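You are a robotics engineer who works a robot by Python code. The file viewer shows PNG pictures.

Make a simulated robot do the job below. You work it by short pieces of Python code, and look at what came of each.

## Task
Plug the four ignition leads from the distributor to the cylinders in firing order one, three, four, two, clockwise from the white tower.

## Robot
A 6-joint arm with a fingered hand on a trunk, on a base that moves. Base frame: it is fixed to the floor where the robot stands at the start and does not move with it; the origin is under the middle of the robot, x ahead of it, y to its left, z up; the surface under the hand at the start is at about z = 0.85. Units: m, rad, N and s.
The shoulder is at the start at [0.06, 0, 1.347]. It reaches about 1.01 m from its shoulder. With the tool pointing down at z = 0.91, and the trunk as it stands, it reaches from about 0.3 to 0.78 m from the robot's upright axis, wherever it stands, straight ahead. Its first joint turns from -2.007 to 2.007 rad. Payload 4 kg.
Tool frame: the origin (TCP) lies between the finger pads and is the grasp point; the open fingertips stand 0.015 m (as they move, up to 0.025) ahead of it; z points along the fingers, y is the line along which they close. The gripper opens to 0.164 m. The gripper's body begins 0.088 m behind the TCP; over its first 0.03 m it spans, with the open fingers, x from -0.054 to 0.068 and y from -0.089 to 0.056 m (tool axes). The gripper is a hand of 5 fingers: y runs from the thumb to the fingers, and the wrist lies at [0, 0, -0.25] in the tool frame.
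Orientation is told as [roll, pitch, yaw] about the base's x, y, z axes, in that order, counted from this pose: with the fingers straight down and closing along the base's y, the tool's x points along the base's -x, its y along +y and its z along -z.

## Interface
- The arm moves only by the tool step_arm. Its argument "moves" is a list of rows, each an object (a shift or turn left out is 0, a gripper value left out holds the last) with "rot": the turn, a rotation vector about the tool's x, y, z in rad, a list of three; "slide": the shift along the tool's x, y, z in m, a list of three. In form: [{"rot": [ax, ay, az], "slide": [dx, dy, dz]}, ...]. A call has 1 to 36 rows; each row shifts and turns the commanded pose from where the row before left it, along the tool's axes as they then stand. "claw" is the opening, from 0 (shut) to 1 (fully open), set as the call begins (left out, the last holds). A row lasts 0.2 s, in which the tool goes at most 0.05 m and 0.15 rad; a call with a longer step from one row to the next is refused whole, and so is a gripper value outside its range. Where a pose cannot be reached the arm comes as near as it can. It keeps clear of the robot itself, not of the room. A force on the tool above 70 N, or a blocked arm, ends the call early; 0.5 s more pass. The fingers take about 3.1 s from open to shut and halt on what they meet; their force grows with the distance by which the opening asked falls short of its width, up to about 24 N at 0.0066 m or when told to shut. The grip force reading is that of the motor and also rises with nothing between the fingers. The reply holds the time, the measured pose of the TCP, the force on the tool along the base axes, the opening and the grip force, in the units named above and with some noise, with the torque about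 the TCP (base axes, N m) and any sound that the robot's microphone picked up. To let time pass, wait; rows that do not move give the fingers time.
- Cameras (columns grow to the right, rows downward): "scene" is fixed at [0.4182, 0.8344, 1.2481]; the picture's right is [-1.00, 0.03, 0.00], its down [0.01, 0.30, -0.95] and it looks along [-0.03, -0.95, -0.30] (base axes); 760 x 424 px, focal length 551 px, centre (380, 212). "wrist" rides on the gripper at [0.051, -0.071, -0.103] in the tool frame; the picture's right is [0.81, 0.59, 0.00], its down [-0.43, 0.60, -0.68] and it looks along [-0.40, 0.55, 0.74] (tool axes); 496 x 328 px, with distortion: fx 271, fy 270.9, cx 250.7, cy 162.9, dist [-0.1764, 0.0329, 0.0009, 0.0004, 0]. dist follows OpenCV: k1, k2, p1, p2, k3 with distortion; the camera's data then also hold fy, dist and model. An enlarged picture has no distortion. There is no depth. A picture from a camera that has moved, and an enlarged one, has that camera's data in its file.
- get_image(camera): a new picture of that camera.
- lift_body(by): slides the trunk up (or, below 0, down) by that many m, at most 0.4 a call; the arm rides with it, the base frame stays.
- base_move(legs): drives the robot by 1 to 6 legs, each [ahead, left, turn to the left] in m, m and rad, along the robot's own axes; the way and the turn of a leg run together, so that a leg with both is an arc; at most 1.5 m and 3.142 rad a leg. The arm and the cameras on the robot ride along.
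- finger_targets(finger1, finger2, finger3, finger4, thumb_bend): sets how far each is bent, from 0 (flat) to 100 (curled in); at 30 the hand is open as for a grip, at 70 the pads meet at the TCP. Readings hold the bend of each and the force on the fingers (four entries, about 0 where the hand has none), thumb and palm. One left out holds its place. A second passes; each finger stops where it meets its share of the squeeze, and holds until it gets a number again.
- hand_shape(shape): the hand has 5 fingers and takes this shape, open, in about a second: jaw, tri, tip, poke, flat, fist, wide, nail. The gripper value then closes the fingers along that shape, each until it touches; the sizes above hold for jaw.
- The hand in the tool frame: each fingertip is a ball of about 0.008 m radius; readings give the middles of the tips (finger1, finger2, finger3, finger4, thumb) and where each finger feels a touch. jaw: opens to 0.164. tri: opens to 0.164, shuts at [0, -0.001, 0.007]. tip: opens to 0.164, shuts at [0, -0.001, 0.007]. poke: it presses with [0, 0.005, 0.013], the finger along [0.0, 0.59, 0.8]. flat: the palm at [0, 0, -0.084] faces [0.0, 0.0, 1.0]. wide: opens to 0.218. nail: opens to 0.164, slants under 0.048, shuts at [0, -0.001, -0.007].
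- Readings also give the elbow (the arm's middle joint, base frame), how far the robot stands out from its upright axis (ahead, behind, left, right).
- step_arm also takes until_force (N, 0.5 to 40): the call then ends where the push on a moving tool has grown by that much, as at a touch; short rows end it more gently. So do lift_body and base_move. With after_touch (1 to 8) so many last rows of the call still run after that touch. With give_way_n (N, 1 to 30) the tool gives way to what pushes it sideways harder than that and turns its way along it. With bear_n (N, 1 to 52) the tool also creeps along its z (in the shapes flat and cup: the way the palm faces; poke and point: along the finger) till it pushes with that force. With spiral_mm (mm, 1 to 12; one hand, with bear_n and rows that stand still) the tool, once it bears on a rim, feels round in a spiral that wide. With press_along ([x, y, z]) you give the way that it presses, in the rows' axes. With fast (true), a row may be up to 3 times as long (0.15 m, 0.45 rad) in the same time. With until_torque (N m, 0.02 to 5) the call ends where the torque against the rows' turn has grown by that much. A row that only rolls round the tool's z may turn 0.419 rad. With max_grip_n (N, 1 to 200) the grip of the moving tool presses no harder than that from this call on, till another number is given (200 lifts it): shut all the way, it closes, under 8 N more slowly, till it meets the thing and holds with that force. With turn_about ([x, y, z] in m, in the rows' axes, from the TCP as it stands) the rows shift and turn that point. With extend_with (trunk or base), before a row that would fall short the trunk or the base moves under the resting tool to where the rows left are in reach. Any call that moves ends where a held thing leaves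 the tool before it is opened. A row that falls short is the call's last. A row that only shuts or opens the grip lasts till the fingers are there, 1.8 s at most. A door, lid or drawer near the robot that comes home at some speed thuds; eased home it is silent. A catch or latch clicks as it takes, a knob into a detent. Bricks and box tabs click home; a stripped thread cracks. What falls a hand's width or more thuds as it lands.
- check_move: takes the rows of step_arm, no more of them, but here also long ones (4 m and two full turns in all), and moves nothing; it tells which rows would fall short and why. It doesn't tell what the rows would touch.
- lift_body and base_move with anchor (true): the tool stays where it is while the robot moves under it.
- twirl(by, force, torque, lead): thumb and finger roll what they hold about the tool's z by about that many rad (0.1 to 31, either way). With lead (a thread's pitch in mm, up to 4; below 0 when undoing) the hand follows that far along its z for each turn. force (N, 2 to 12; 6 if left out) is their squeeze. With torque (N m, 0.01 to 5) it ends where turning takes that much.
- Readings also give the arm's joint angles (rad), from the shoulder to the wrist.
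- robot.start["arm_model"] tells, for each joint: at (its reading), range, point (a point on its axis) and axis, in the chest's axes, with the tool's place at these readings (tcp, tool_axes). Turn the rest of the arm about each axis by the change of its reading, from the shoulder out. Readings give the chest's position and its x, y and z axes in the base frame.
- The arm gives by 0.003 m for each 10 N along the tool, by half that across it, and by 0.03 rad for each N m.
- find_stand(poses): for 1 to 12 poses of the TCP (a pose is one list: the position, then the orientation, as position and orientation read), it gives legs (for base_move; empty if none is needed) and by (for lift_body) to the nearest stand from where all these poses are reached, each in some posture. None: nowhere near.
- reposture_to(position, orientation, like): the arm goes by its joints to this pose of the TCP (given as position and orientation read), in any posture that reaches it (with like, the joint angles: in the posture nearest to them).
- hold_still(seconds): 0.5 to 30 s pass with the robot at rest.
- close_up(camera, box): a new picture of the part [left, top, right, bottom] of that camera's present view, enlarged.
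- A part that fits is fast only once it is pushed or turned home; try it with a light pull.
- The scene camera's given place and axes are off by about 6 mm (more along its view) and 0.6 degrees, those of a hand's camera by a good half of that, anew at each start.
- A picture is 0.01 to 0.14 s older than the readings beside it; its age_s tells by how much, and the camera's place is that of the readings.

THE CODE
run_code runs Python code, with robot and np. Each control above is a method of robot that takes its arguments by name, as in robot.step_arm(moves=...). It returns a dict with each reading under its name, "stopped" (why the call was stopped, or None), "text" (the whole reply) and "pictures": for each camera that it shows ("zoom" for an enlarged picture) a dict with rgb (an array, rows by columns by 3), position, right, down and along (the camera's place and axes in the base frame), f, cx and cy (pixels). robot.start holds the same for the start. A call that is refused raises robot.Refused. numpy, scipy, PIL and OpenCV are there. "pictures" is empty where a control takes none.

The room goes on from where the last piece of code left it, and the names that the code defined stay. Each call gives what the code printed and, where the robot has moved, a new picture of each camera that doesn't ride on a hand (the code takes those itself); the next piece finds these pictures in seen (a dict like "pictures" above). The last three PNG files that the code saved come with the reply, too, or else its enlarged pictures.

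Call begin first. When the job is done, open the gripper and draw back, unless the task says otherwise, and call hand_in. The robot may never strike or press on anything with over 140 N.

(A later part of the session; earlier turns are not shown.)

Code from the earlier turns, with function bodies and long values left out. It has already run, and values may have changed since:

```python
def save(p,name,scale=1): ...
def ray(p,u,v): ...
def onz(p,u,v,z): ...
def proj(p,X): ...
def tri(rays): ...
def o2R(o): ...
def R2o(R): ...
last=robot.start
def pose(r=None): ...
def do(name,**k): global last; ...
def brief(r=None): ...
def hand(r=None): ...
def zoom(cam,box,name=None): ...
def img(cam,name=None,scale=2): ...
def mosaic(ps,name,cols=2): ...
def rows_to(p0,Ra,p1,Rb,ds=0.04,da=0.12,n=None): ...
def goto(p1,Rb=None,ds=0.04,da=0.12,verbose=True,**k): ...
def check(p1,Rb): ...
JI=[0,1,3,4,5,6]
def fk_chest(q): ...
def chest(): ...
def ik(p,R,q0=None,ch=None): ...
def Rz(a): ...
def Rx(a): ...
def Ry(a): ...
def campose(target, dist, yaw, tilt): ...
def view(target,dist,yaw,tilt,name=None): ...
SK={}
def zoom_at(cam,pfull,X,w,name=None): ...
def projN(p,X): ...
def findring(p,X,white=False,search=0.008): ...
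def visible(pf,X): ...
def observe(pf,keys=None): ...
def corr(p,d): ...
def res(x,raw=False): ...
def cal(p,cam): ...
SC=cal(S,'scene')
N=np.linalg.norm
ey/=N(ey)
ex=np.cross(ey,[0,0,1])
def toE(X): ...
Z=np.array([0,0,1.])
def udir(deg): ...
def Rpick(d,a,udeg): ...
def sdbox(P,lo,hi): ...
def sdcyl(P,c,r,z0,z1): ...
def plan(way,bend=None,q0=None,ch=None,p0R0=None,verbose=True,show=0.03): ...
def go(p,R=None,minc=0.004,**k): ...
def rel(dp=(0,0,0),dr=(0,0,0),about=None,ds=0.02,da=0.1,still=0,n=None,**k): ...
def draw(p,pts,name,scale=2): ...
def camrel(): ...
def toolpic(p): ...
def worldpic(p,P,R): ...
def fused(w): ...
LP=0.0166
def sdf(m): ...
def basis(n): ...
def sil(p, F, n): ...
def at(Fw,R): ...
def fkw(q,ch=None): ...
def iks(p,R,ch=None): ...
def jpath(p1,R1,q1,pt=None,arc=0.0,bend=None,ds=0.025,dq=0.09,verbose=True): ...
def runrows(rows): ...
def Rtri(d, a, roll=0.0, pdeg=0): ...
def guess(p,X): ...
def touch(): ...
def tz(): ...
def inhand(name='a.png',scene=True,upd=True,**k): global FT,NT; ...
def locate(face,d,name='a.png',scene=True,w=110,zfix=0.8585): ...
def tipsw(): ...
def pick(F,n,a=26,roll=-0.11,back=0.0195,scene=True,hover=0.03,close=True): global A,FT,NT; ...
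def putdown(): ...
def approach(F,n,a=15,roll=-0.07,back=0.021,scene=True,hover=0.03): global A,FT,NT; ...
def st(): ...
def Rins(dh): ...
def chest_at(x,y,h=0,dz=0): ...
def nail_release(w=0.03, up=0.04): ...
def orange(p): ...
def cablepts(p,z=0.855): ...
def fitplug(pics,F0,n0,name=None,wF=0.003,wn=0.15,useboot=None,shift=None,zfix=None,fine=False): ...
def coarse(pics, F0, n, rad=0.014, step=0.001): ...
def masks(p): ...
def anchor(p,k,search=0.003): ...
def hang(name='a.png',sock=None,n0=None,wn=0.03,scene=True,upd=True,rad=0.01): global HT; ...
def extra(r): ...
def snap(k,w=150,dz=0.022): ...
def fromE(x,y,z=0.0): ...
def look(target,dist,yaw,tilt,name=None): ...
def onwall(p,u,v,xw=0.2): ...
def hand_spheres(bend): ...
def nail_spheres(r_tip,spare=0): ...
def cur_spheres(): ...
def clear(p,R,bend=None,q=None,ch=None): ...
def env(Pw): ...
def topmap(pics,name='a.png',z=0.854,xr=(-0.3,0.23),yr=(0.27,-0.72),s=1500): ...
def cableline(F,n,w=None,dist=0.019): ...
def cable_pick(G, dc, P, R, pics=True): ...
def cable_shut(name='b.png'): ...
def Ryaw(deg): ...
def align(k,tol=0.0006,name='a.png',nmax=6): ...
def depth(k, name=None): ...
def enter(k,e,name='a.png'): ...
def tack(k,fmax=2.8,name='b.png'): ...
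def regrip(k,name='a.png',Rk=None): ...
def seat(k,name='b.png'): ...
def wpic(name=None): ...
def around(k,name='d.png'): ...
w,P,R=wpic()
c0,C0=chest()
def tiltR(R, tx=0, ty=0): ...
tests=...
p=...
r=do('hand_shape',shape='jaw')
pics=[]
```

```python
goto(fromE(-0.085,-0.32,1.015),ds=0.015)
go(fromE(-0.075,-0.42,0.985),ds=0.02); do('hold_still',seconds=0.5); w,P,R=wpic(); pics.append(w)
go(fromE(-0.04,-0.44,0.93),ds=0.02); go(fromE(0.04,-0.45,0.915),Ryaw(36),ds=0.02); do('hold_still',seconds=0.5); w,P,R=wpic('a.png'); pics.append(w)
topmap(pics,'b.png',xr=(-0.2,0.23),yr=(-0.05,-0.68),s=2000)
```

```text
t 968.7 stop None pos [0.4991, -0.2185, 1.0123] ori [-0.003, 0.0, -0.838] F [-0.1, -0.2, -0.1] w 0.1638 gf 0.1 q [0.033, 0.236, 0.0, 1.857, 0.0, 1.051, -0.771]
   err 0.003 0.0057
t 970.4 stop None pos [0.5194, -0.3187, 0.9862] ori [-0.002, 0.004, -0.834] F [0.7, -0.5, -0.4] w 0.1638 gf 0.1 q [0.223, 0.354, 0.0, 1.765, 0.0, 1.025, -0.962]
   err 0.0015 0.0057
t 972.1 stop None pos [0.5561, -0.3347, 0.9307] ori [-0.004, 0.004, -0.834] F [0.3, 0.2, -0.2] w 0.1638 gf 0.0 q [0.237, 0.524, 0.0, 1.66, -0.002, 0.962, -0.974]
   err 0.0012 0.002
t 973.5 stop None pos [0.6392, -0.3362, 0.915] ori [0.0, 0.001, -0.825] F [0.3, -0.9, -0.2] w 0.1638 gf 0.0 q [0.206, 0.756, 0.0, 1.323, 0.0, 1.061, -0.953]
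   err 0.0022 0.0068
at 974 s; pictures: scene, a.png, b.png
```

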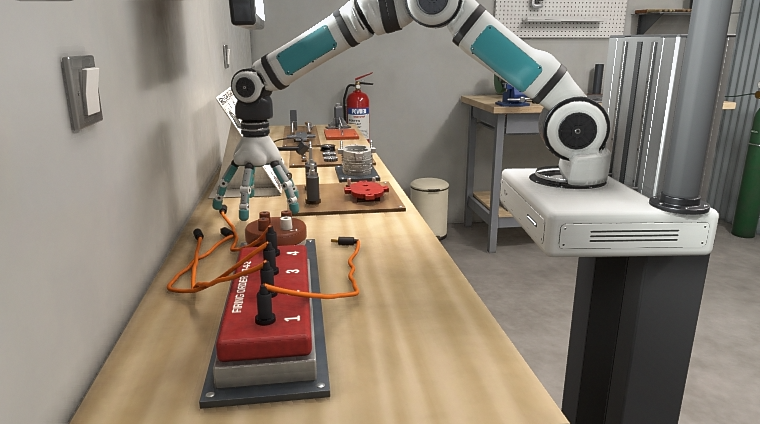

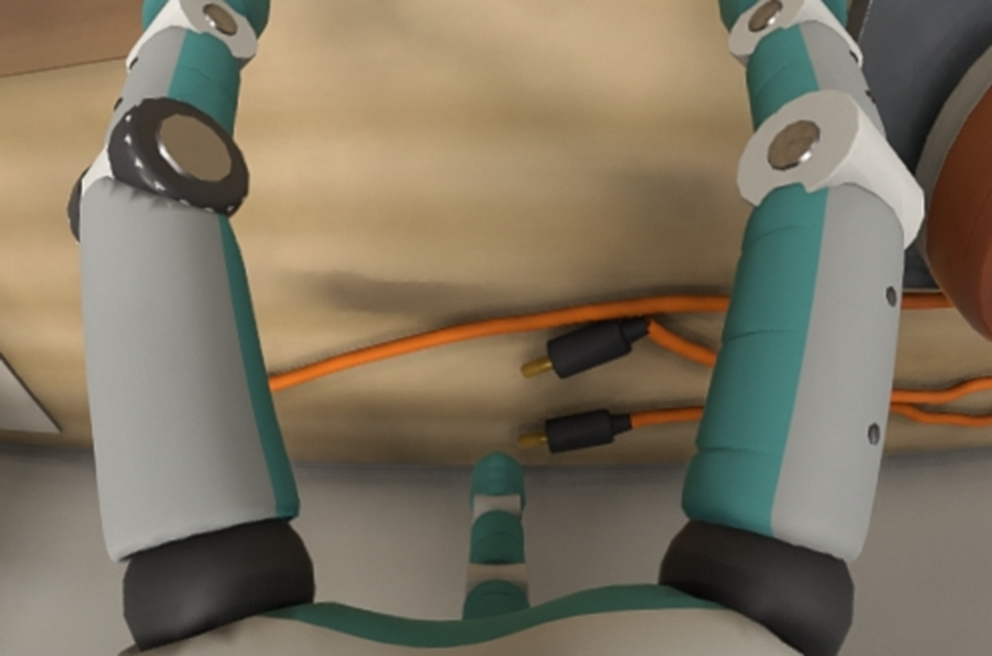

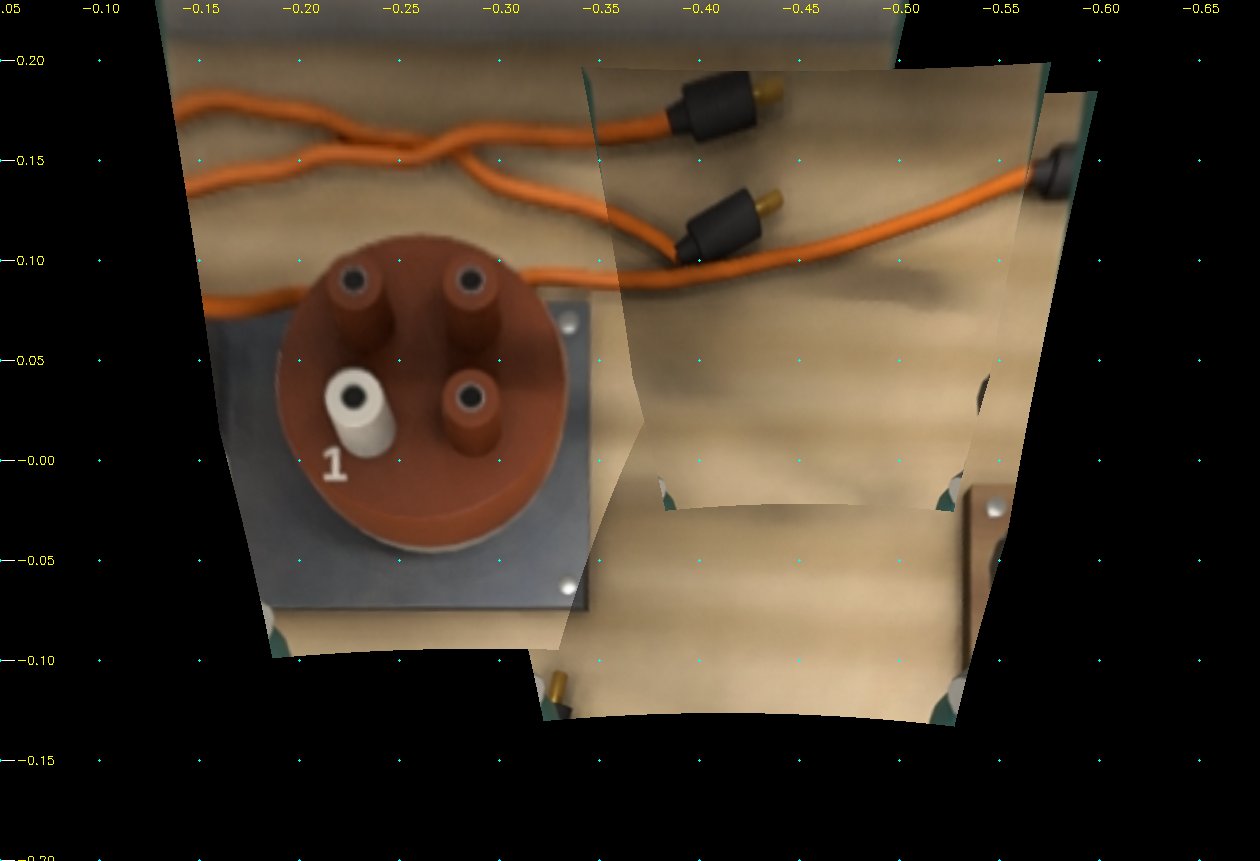

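```python
r=do('hand_shape',shape='nail'); do('step_arm',moves=[{}]*8,claw=0.020/0.164); st()
R20=Ryaw(20)
plan([(fromE(0.12,-0.535,0.895),R20),(fromE(0.135,-0.535,0.885),R20),(fromE(0.135,-0.535,0.853),R20)],show=0.04)
go(fromE(0.12,-0.535,0.895),R20,ds=0.015); st()
w,P,R=wpic('a.png'); topmap([w],'b.png',xr=(0,0.23),yr=(-0.35,-0.68),s=2000)
C=toE(cablepts(w,0.854))
for y in np.arange(-0.58,-0.45,0.01):
    k=(np.abs(C[:,1]-y)<0.003)&(C[:,0]<0.155)
    if k.sum(): print(round(y,3),np.percentile(C[k,0],[5,50,95]).round(4),k.sum())
```

```text
F [-0.12, -0.08, 0.5] bend [0.0, 71.0, 71.0, 7.0, 59.0] ff [0.0, 0.0, 0.1, 0.0, 0.1, 0.0] tips [[0.0096, 0.015, -0.0087], [-0.01, 0.0134, -0.0072], [-0.0008, -0.018, -0.0082]]
[]
[ 0.726 -0.411  0.895] q [ 0.28  1.21  0.56  0.    1.37 -0.74] margin 0.04 err 0.0 min|q6| 1.1 {'wall': (0.0277, 'f3.1'), 'lamp1': (0.0258, 'arm')}
[ 0.741 -0.409  0.885] q [ 0.27  1.41  0.21  0.    1.52 -0.74] margin -0.11 err 0.0013 min|q6| 1.52 {'table': (0.0334, 'f1.tip'), 'wall': (0.0127, 'f3.1')}
[ 0.741 -0.409  0.853] q [ 0.27  1.45  0.21  0.    1.48 -0.74] margin -0.09 err 0.0008 min|q6| 1.48 {'table': (0.0014, 'f1.tip'), 'wall': (0.0127, 'f3.1')}
t 981.8 stop None pos [0.7249, -0.4109, 0.8946] ori [0.001, 0.001, -1.113] F [0.5, -0.1, -0.1] w 0.0199 gf 0.1 q [0.283, 1.182, 0.0, 0.606, 0.003, 1.351, -0.744]
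   err 0.0014 0.0025
F [0.12, 0.47, 0.1] bend [0.0, 71.0, 71.0, 7.0, 59.0] ff [0.0, 0.1, 0.0, 0.0, 0.0, 0.0] tips [[0.0096, 0.015, -0.0087], [-0.01, 0.0134, -0.0072], [-0.0008, -0.018, -0.0082]]
[]
-0.54 [0.1294 0.134  0.1377] 70
-0.53 [0.1253 0.1293 0.1334] 102
-0.52 [0.1212 0.1252 0.1293] 109
-0.51 [0.1176 0.1216 0.1255] 114
-0.5 [0.1144 0.1182 0.1224] 120
-0.49 [0.1108 0.1147 0.1188] 129
-0.48 [0.1075 0.1114 0.1156] 135
-0.47 [0.1041 0.1081 0.1122] 141
-0.46 [0.1015 0.1053 0.1093] 140
at 982 s; pictures: scene, a.png, b.png
```

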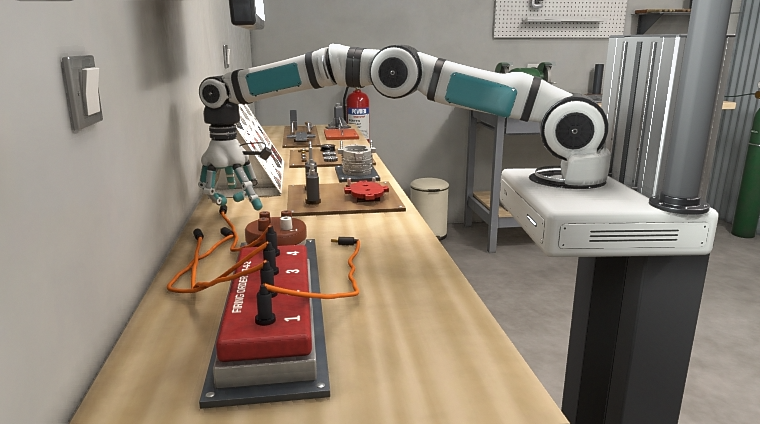

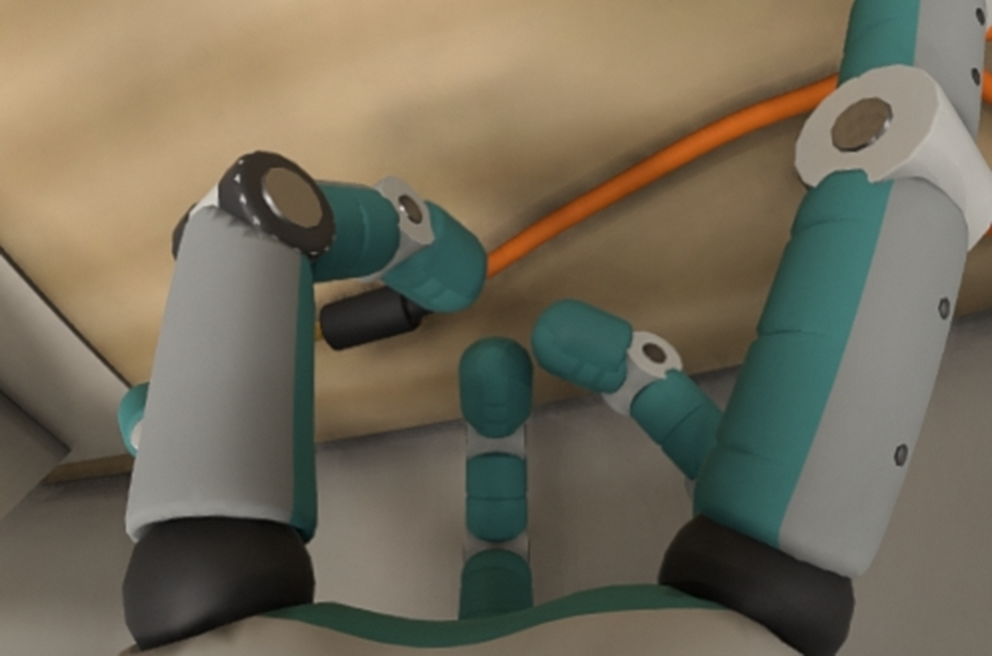

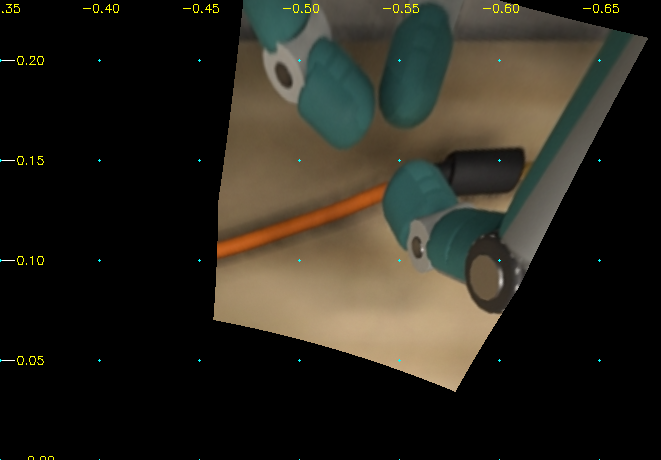

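```python
r=do('base_move',legs=[[0.035,0,0]],anchor=True); print(r['stopped'],r['robot x, y, heading']); brief()
def pick_at(G,yaw,name='b.png',tx=0):
    Rg=tiltR(Ryaw(yaw),tx); Pg=G-Rg@np.array([0,-0.0015,-0.0075]); 
    w_,wc,q=plan([(Pg*[1,1,0]+Z*0.875,Rg),(Pg*[1,1,0]+Z*0.857,Rg)],show=0.02)
    assert wc>0.002 and w_>0.03
    goto(Pg*[1,1,0]+Z*0.875,Rg,ds=0.006,da=0.05,until_force=4,verbose=False); do('hold_still',seconds=0.5)
    w,P,R=wpic(); d=Pg-P
    r=rel([d[0],d[1],0.863-P[2]],ds=0.003,until_force=4); assert not r['stopped'],r['stopped']
    r=rel((0,0,-0.016),ds=0.002,until_force=3.0); st(); w,P,R=wpic(); print('z',P[2],'off',toE(Pg)-toE(P))
    mosaic([zoom_at('scene',SC,P,126),zoom('wrist',[160,90,340,230])],name)
pick_at(fromE(0.1315,-0.535,0.854),23)
```

```text
None [-0.0175, -0.2008, -0.004]
t 983.9 stop None pos [0.725, -0.4107, 0.8947] ori [0.001, 0.001, -1.111] F [0.3, 0.2, -0.6] w 0.0199 gf 0.1 q [0.295, 1.007, 0.0, 0.927, 0.003, 1.204, -0.757]
[ 0.739 -0.409  0.875] q [ 0.29  1.09  0.83  0.    1.22 -0.8 ] margin 0.19 err 0.0 min|q6| 1.22 {'wall': (0.014, 'f3.1')}
[ 0.739 -0.409  0.857] q [ 0.29  1.11  0.83  0.    1.2  -0.8 ] margin 0.22 err 0.0 min|q6| 1.2 {'table': (0.0054, 'f1.tip'), 'wall': (0.014, 'f3.1')}
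F [-0.05, 0.24, 1.25] bend [0.0, 71.0, 71.0, 0.0, 59.0] ff [0.0, 0.1, 0.0, 0.0, 1.6, 0.0] tips [[0.0116, 0.0134, -0.0079], [-0.0112, 0.0148, -0.0083], [-0.0008, -0.018, -0.0082]]
['touch: [-, -, -, -, [0.0, -0.0178, -0.0002]]']
z 0.850714933415299 off [-0.0004 -0.     -0.0042]
at 990 s; pictures: scene, b.png
```

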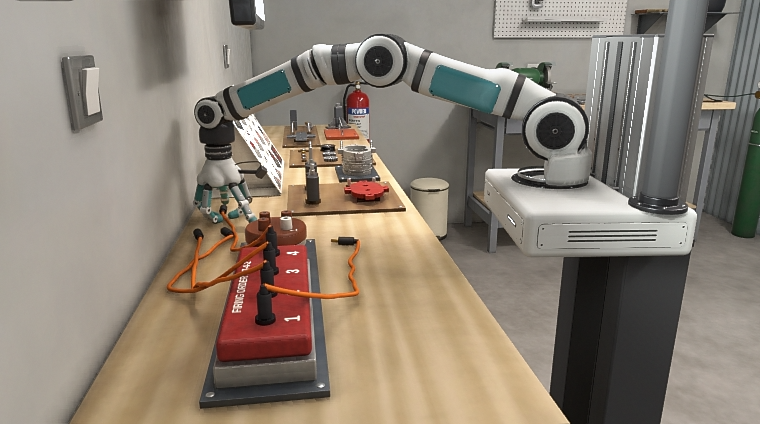

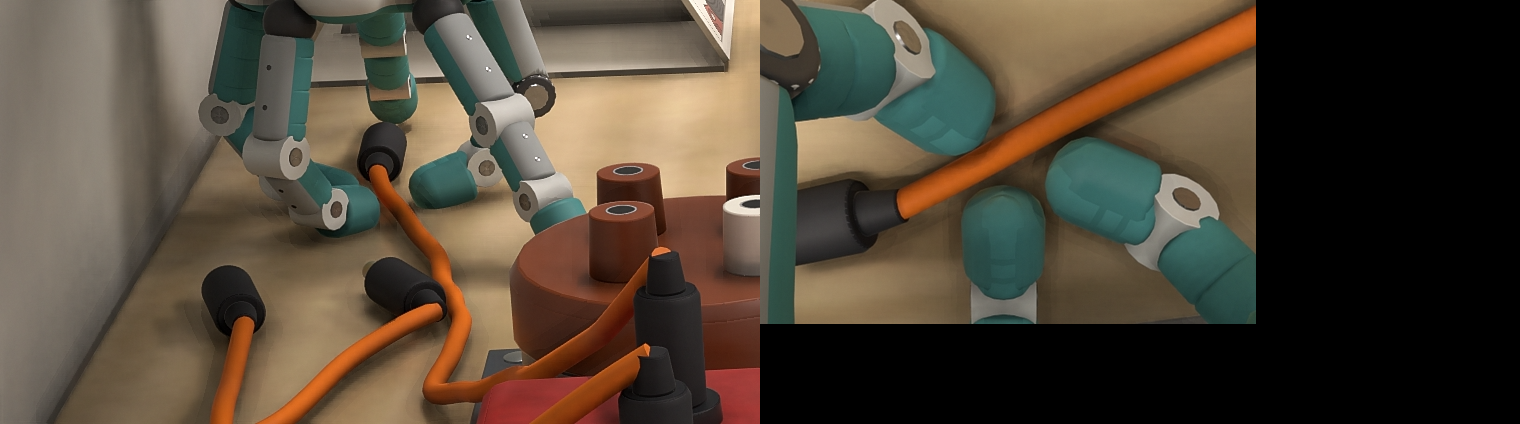

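```python
cable_shut('a.png')
P,R=pose()
way=[(fromE(0.10,-0.525,0.895),Ryaw(10)),(fromE(0.05,-0.50,0.92),Ryaw(-20)),(fromE(-0.01,-0.47,0.925),Ryaw(-50)),(fromE(-0.075,-0.435,0.92),Ryaw(-80)),(fromE(-0.035,-0.425,0.865),Ryaw(-80))]
plan(way)
```

```text
F [-0.72, -0.03, 7.08] bend [12.0, 73.0, 74.0, 13.0, 64.0] ff [3.4, 0.1, 0.0, 3.5, 0.0, 0.1] tips [[0.0069, 0.0084, -0.0057], [-0.0068, 0.0081, -0.0064], [0.0008, -0.0087, -0.0066]]
['touch: [[0.1053, -0.034, 0.0023], -, -, [-0.1041, -0.0334, 0.0032], -]']
z 0.8534584059145403 grip 17.7 0.0022
F [0.1, 0.75, -0.49] bend [25.0, 73.0, 74.0, 17.0, 64.0] ff [0.1, 0.1, 0.1, 0.0, 0.0, 0.0] tips [[0.0069, 0.0084, -0.0057], [-0.0068, 0.0081, -0.0064], [0.0008, -0.0087, -0.0066]]
[]
grip 17.8 0.0021
[ 0.705 -0.403  0.895] q [ 0.29  0.93  1.07  0.    1.14 -0.58] margin 0.24 err 0.0 min|q6| 1.14 {'table': (0.0191, 'f1.tip'), 'lamp1': (0.0245, 'arm')}
[ 0.653 -0.384  0.92 ] q [ 0.29  0.72  1.36  0.    1.05 -0.05] margin 0.29 err 0.0 min|q6| 1.05 {'items': (0.0241, 'f4.2'), 'lamp1': (0.0158, 'arm')}
[ 0.59  -0.36   0.925] q [0.28 0.54 1.65 0.   0.95 0.48] margin 0.38 err 0.0 min|q6| 0.95 {'items': (0.0139, 'f4.2'), 'lamp1': (0.0189, 'arm')}
[ 0.521 -0.333  0.92 ] q [0.26 0.38 1.92 0.   0.84 1.02] margin 0.49 err 0.0 min|q6| 0.84 {}
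[ 0.56  -0.318  0.865] q [0.22 0.55 1.82 0.   0.77 1.06] margin 0.6 err 0.0 min|q6| 0.77 {'table': (0.0029, 'f1.tip'), 'plate': (0.0284, 'f1.2')}
at 995 s; pictures: scene, a.png
```

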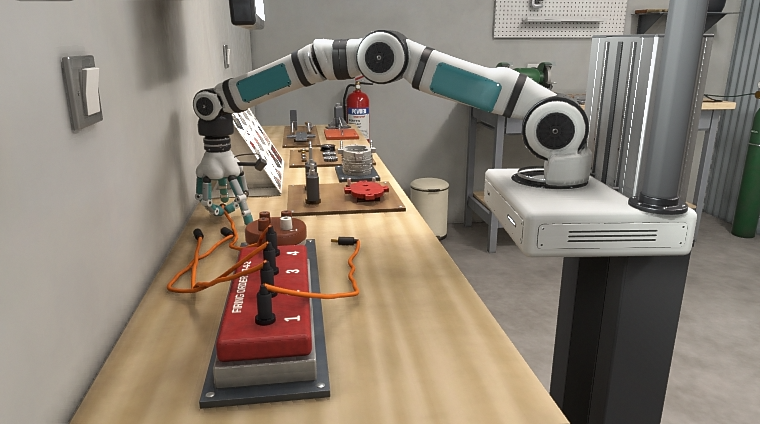

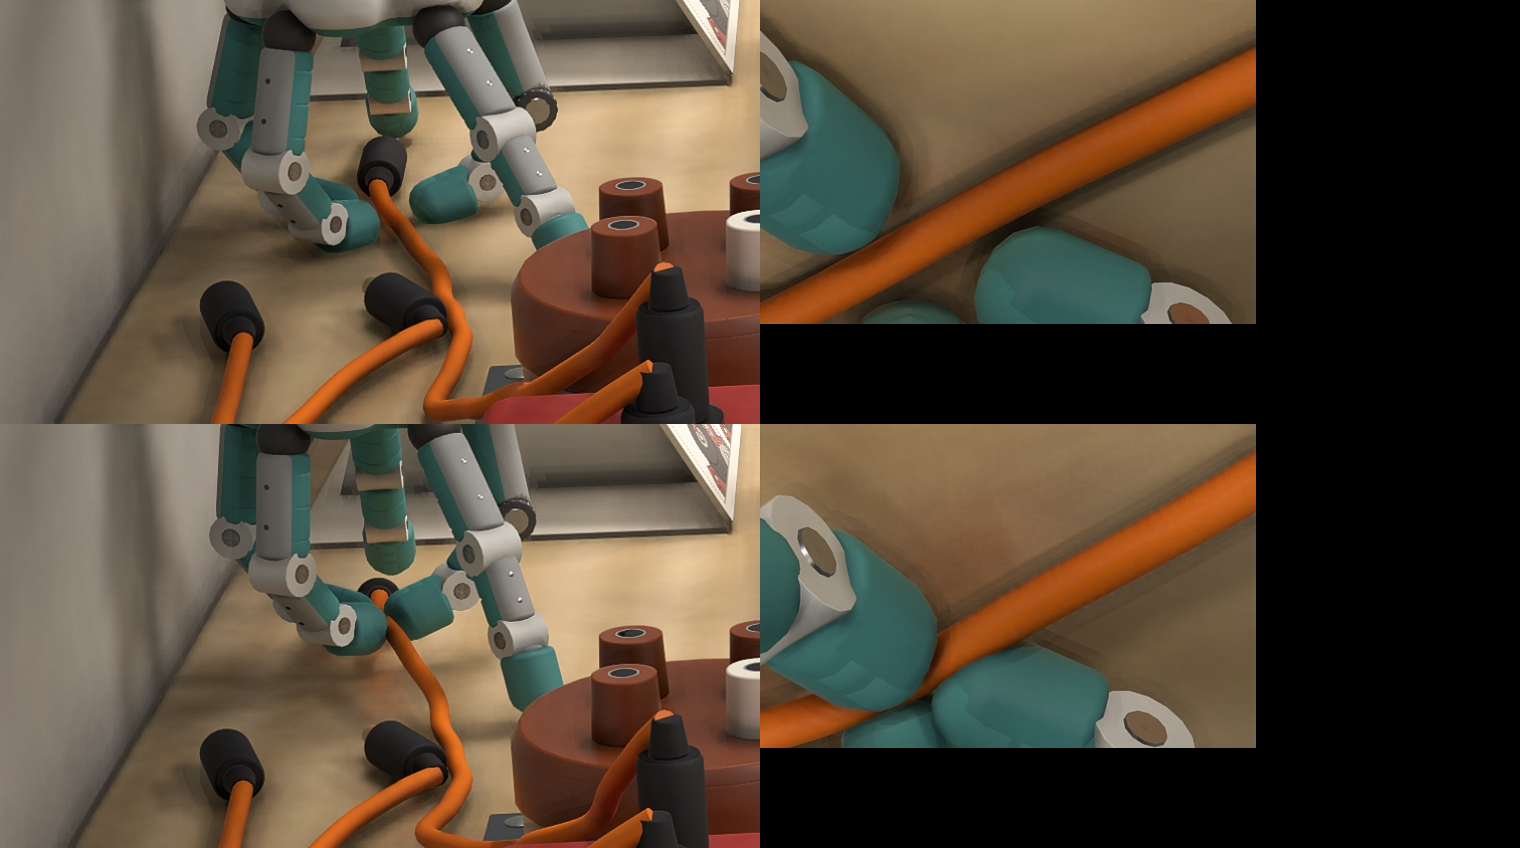

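```python
way=[(fromE(0.10,-0.52,0.895),Ryaw(10)),(fromE(0.05,-0.49,0.918),Ryaw(-20)),(fromE(-0.01,-0.455,0.922),Ryaw(-52)),(fromE(-0.07,-0.43,0.92),Ryaw(-85))]
for p,R_ in way: go(p,R_,ds=0.008,da=0.06,verbose=False)
st(); do('hold_still',seconds=2); w,P,R=wpic('a.png')
mosaic([zoom_at('scene',SC,fromE(0.03,-0.4,0.88),200)],'b.png',1)
```

```text
F [-0.12, -0.04, -0.1] bend [25.0, 73.0, 73.0, 17.0, 64.0] ff [0.1, 0.0, 0.1, 0.1, 0.0, 0.0] tips [[0.0076, 0.0082, -0.0054], [-0.0074, 0.009, -0.0067], [0.0008, -0.0087, -0.0066]]
[]
at 1007 s; pictures: scene, a.png, b.png
```

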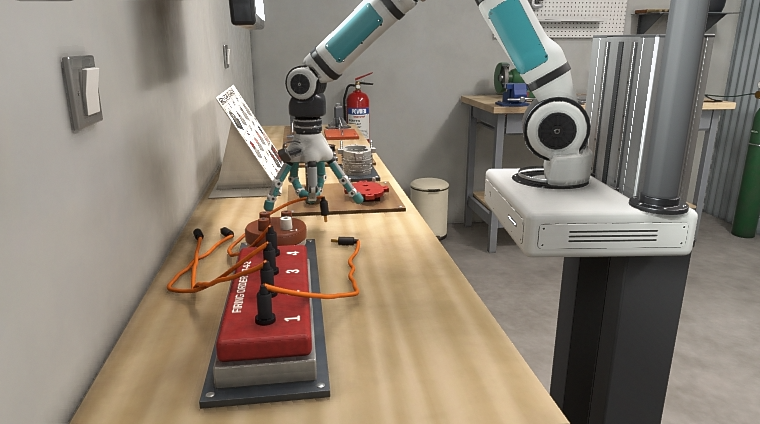

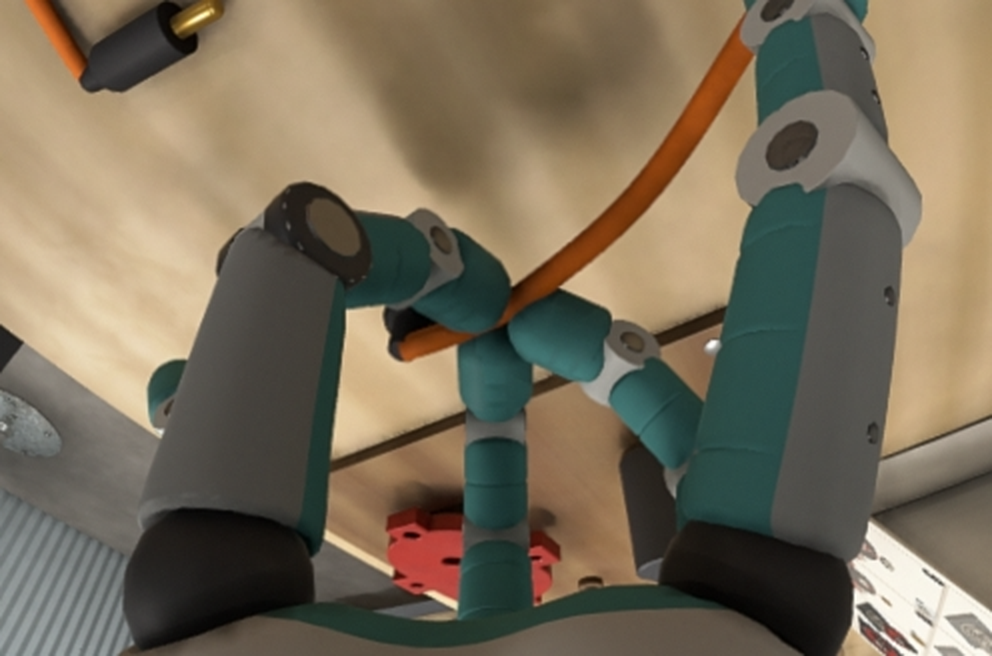

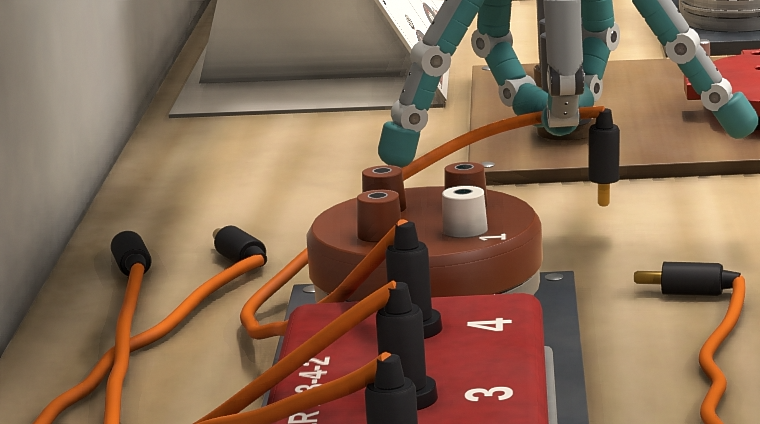

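```python
def laydown(sg,back=0.035,zend=0.864):
    # sg=+1: the plug hangs on the tool's -x side, so the hand backs off along +x
    P,R=fused(img('wrist')); u=R[:,0]*[1,1,0]*sg; u/=N(u)
    rel(Z*(0.900-P[2]),ds=0.004)
    rel(u*back*0.45-Z*0.003,ds=0.003); rel(u*back*0.4-Z*0.012,ds=0.003)
    r=rel(u*back*0.15-Z*(0.885-zend),ds=0.003,until_force=3); print(r['stopped']); st()
laydown(1)
ps=[zoom_at('scene',SC,pose()[0],160)]
do('step_arm',moves=[{}]*4,claw=0.02/0.164); do('hold_still',seconds=1.0)
rel(Z*0.05,ds=0.006); st()
ps.append(zoom_at('scene',SC,pose()[0]-Z*0.04,160)); ps.append(img('wrist')); mosaic(ps,'a.png')
```

```text
None
F [0.04, 0.39, 0.01] bend [25.0, 73.0, 74.0, 17.0, 64.0] ff [0.1, 0.0, 0.1, 0.1, 0.1, 0.1] tips [[0.0071, 0.0095, -0.006], [-0.0066, 0.0085, -0.0065], [0.0008, -0.0087, -0.0066]]
[]
F [0.18, 0.49, -0.01] bend [0.0, 71.0, 71.0, 0.0, 59.0] ff [0.0, 0.0, 0.1, 0.1, 0.0, 0.0] tips [[0.011, 0.0153, -0.0075], [-0.0113, 0.0145, -0.0064], [0.0002, -0.0175, -0.0073]]
[]
at 1022 s; pictures: scene, a.png
```

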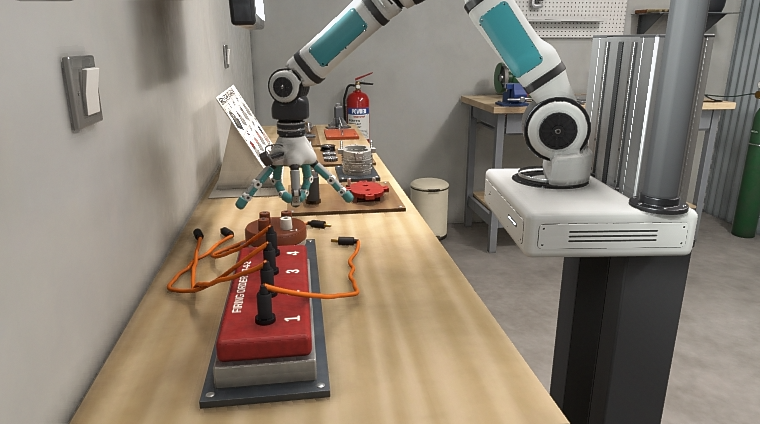

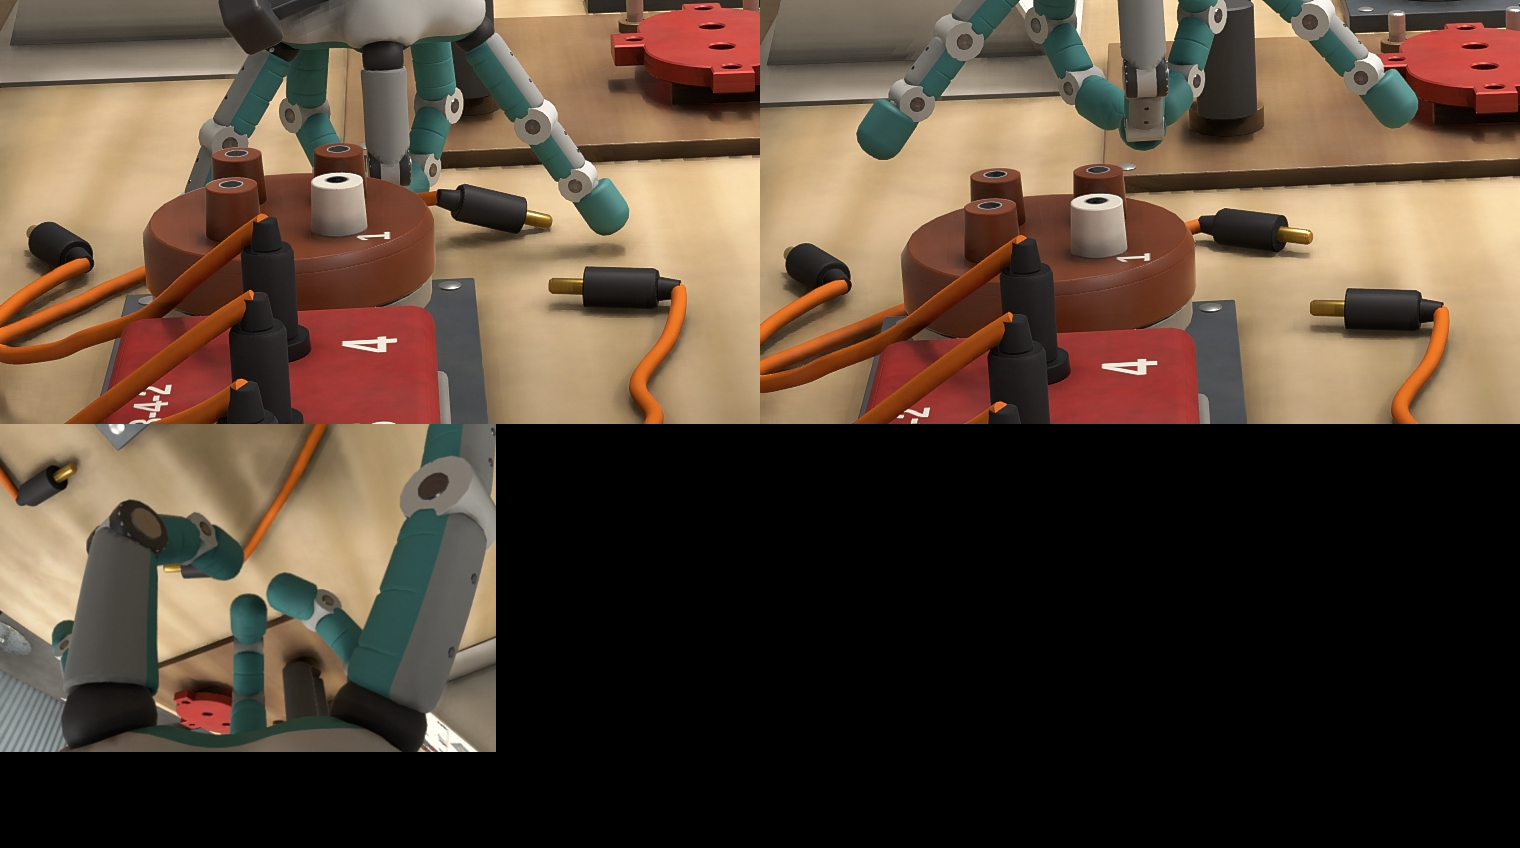

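```python
for p,R_ in[(fromE(-0.05,-0.42,0.955),Ryaw(-85)),(fromE(-0.05,-0.42,0.955),Ryaw(10)),(fromE(-0.045,-0.42,0.95),Ryaw(110)),(fromE(-0.04,-0.425,0.91),Ryaw(110))]:
    go(p,R_,ds=0.015,da=0.1,verbose=False)
st(); w,P,R=wpic('a.png'); topmap([w],'c.png',xr=(-0.2,0.15),yr=(-0.25,-0.6),s=2000)
F0,d0=guess(w,fromE(-0.105,-0.425,0.86))
F,n,P,R=locate(F0,d0,'b.png')
G,dc=cableline(F,n,w); print(toE(G),np.degrees(np.arctan2(-dc@ex,dc@ey)),np.degrees(np.arctan2(-n@ex,n@ey)))
```

```text
F [-0.23, 0.25, 0.0] bend [0.0, 71.0, 71.0, 0.0, 59.0] ff [0.0, 0.0, 0.1, 0.0, 0.0, 0.0] tips [[0.011, 0.0153, -0.0075], [-0.0113, 0.0145, -0.0064], [0.0002, -0.0175, -0.0073]]
[]
face [ 0.4985 -0.3344  0.8584] n [-0.9223  0.3866 -0.0032] E [-0.0979 -0.434   0.8584] [(19, 40), (14, 35)] 0.087 [ 0.0005 -0.0003]
neck [-0.0608 -0.4547  0.8584] cable dir E [0.91 0.42] pts 446 smax 0.03
[-0.0435 -0.4466  0.8584] 115.00114406719659 60.91190718026492
at 1032 s; pictures: scene, a.png, c.png, b.png
```

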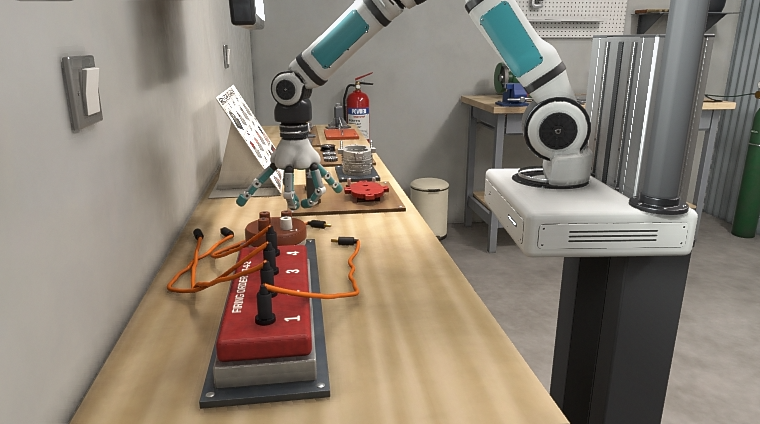

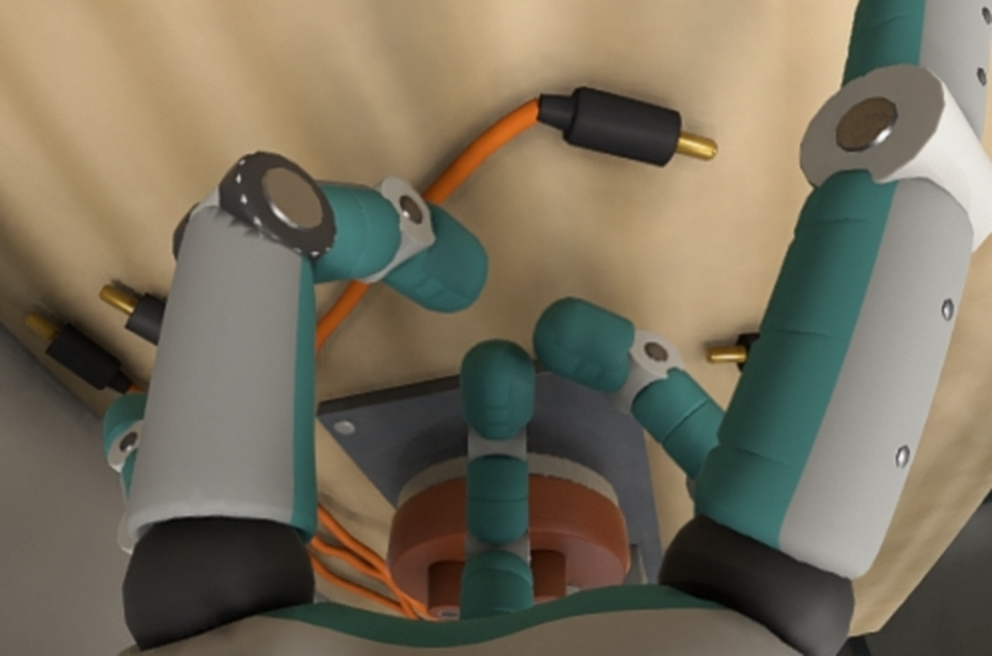

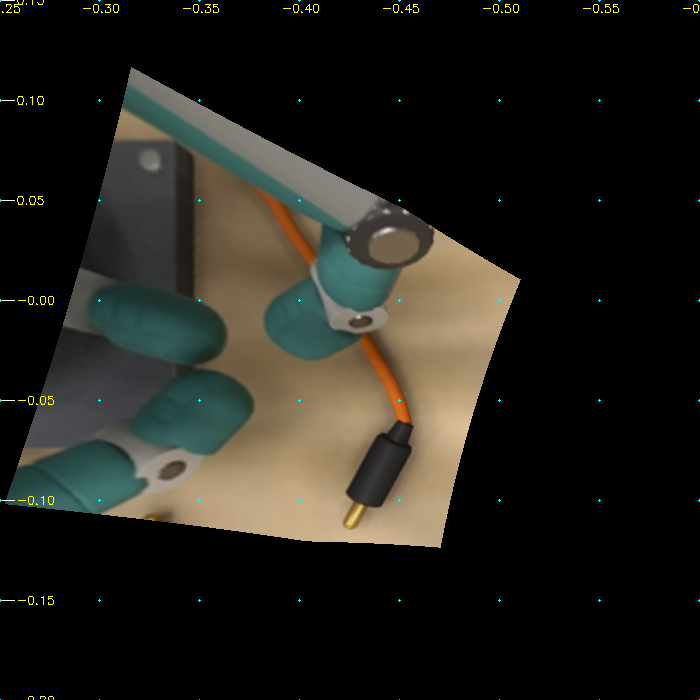

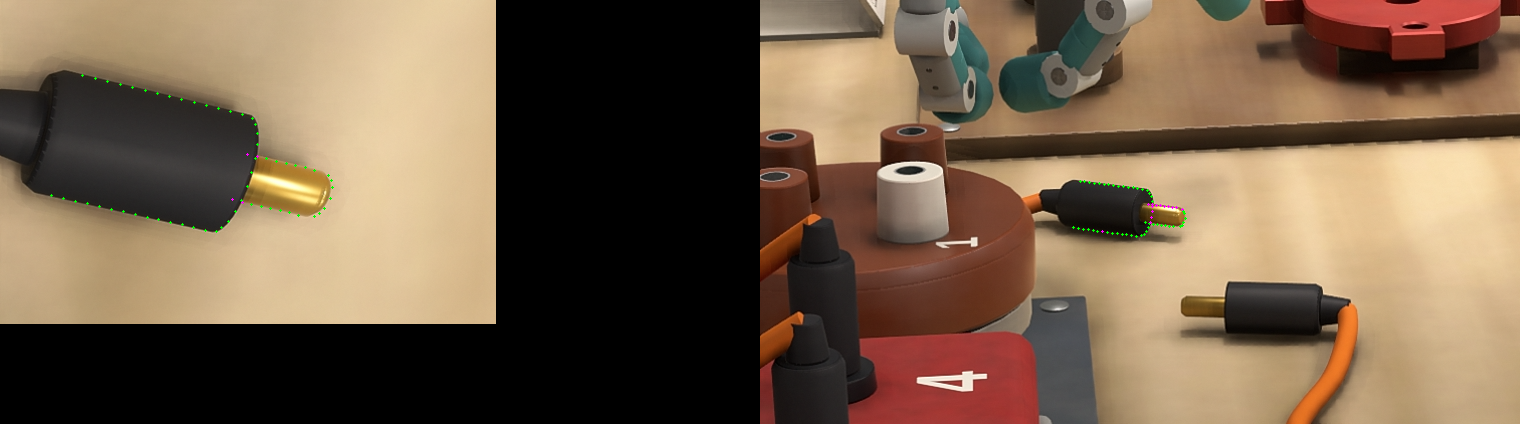

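```python
G,dc=cableline(F,n,w,dist=0.0195)
pick_at(G*[1,1,0]+Z*0.856,107)
```

```text
neck [-0.0608 -0.4547  0.8584] cable dir E [0.91 0.42] pts 446 smax 0.03
[ 0.554 -0.339  0.875] q [ 0.26  0.53  1.82  0.    0.79 -2.24] margin 0.59 err 0.0 min|q6| 0.79 {}
[ 0.554 -0.339  0.857] q [ 0.26  0.57  1.82  0.    0.76 -2.24] margin 0.66 err 0.0 min|q6| 0.76 {'table': (0.0055, 'f2.tip')}
F [-0.17, 0.36, 1.0] bend [0.0, 71.0, 71.0, 0.0, 59.0] ff [0.1, 0.1, 0.1, 0.0, 1.0, 0.0] tips [[0.011, 0.014, -0.0076], [-0.0114, 0.015, -0.0081], [0.0002, -0.0175, -0.0073]]
['touch: [-, -, -, -, [-0.0001, -0.0183, -0.0002]]']
z 0.8507277669353168 off [ 0.0007 -0.0011 -0.0022]
at 1039 s; pictures: scene, b.png
```

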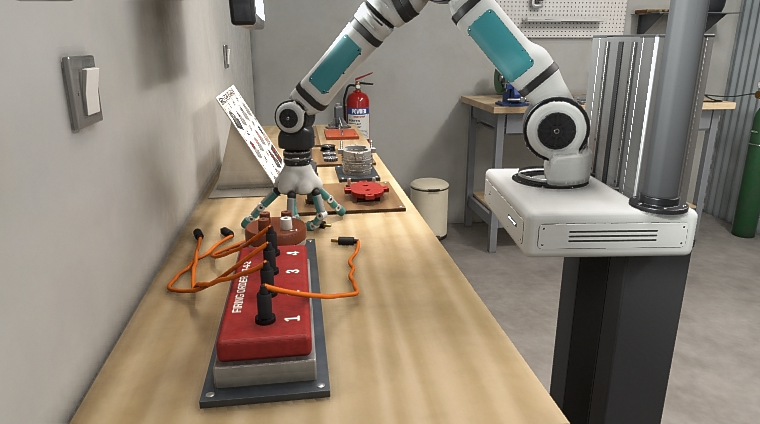

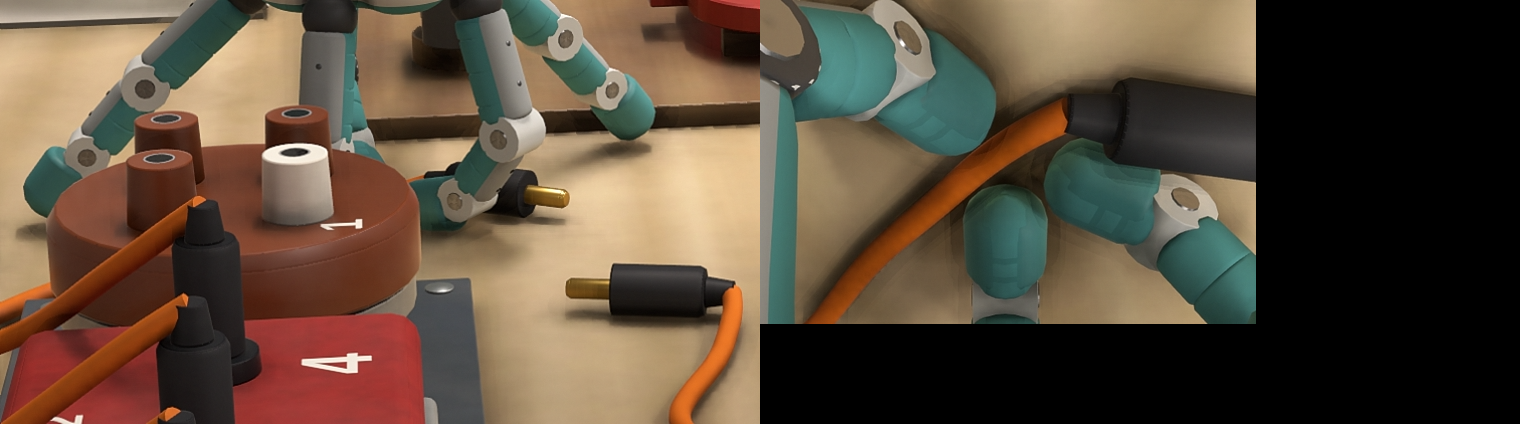

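```python
cable_shut('a.png')
P,R=pose(); rel(Z*0.05-ex*0.012,ds=0.004,still=2); st(); do('hold_still',seconds=2)
HT=np.array([0.02,-0.002,0.036]); h=hang('b.png',scene=False)
def pivot():
    P,R=pose(); return HT-R.T@(-Z)*0.0425
PV=pivot(); print(PV)
def hoverP(k,Rk,h=0.015): return SK[k]+Z*(LP+h+0.0425)-Rk@PV
Rk=tiltR(Ryaw(107),14,6); hov=hoverP('t4',Rk)
way=[(fromE(-0.04,-0.42,0.97),tiltR(Ryaw(107),15,0)),(fromE(-0.01,-0.37,1.015),tiltR(Ryaw(107),22,4)),(hov+Z*0.01,tiltR(Ryaw(107),22,6)),(hov,Rk),(hov-Z*0.03,Rk)]
plan(way)
```

```text
F [-0.34, -0.79, 8.93] bend [13.0, 74.0, 74.0, 13.0, 63.0] ff [5.5, 0.0, 0.1, 3.9, 0.0, 0.1] tips [[0.0062, 0.0082, -0.007], [-0.0062, 0.0098, -0.0073], [0.0001, -0.0098, -0.0066]]
['touch: [[0.1037, -0.033, 0.0029], -, -, [-0.1042, -0.0332, 0.0025], -]']
z 0.8528150329071671 grip 17.9 0.003
F [0.17, 0.24, -0.39] bend [19.0, 74.0, 73.0, 17.0, 63.0] ff [0.0, 0.0, 0.1, 0.0, 0.0, 0.0] tips [[0.0062, 0.0082, -0.007], [-0.0062, 0.0098, -0.0073], [0.0001, -0.0098, -0.0066]]
[]
grip 18.1 0.0031
F [0.34, -0.3, -0.05] bend [19.0, 74.0, 74.0, 17.0, 63.0] ff [0.1, 0.1, 0.0, 0.0, 0.0, 0.0] tips [[0.0062, 0.0082, -0.007], [-0.0062, 0.0098, -0.0073], [0.0001, -0.0098, -0.0066]]
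[]
face [ 0.5246 -0.3494  0.8821] n [ 0.0384  0.0093 -0.9992] tool [ 0.0177 -0.0034  0.0361] [(0, 40)] 0.055 [-0. -0.] 
[ 0.0176 -0.0033 -0.0064]
[ 0.555 -0.314  0.97 ] q [ 0.26  0.24  2.    0.15  0.66 -2.35] margin 0.55 err 0.0 min|q6| 0.66 {}
[ 0.579 -0.261  1.015] q [ 0.12  0.14  2.03  0.04  0.58 -2.12] margin 0.45 err 0.0 min|q6| 0.58 {}
[ 0.616 -0.167  1.019] q [-0.11  0.22  1.91 -0.17  0.63 -1.75] margin 0.46 err 0.0 min|q6| 0.59 {'lamp1': (0.0276, 'wrist')}
[ 0.616 -0.167  1.009] q [-0.11  0.31  1.8  -0.14  0.8  -1.78] margin 0.58 err 0.0 min|q6| 0.71 {'lamp1': (0.0059, 'wrist')}
[ 0.616 -0.167  0.979] q [-0.11  0.35  1.82 -0.15  0.73 -1.77] margin 0.64 err 0.0 min|q6| 0.73 {'lamp1': (0.0133, 'wrist')}
at 1050 s; pictures: scene, a.png, b.png
```

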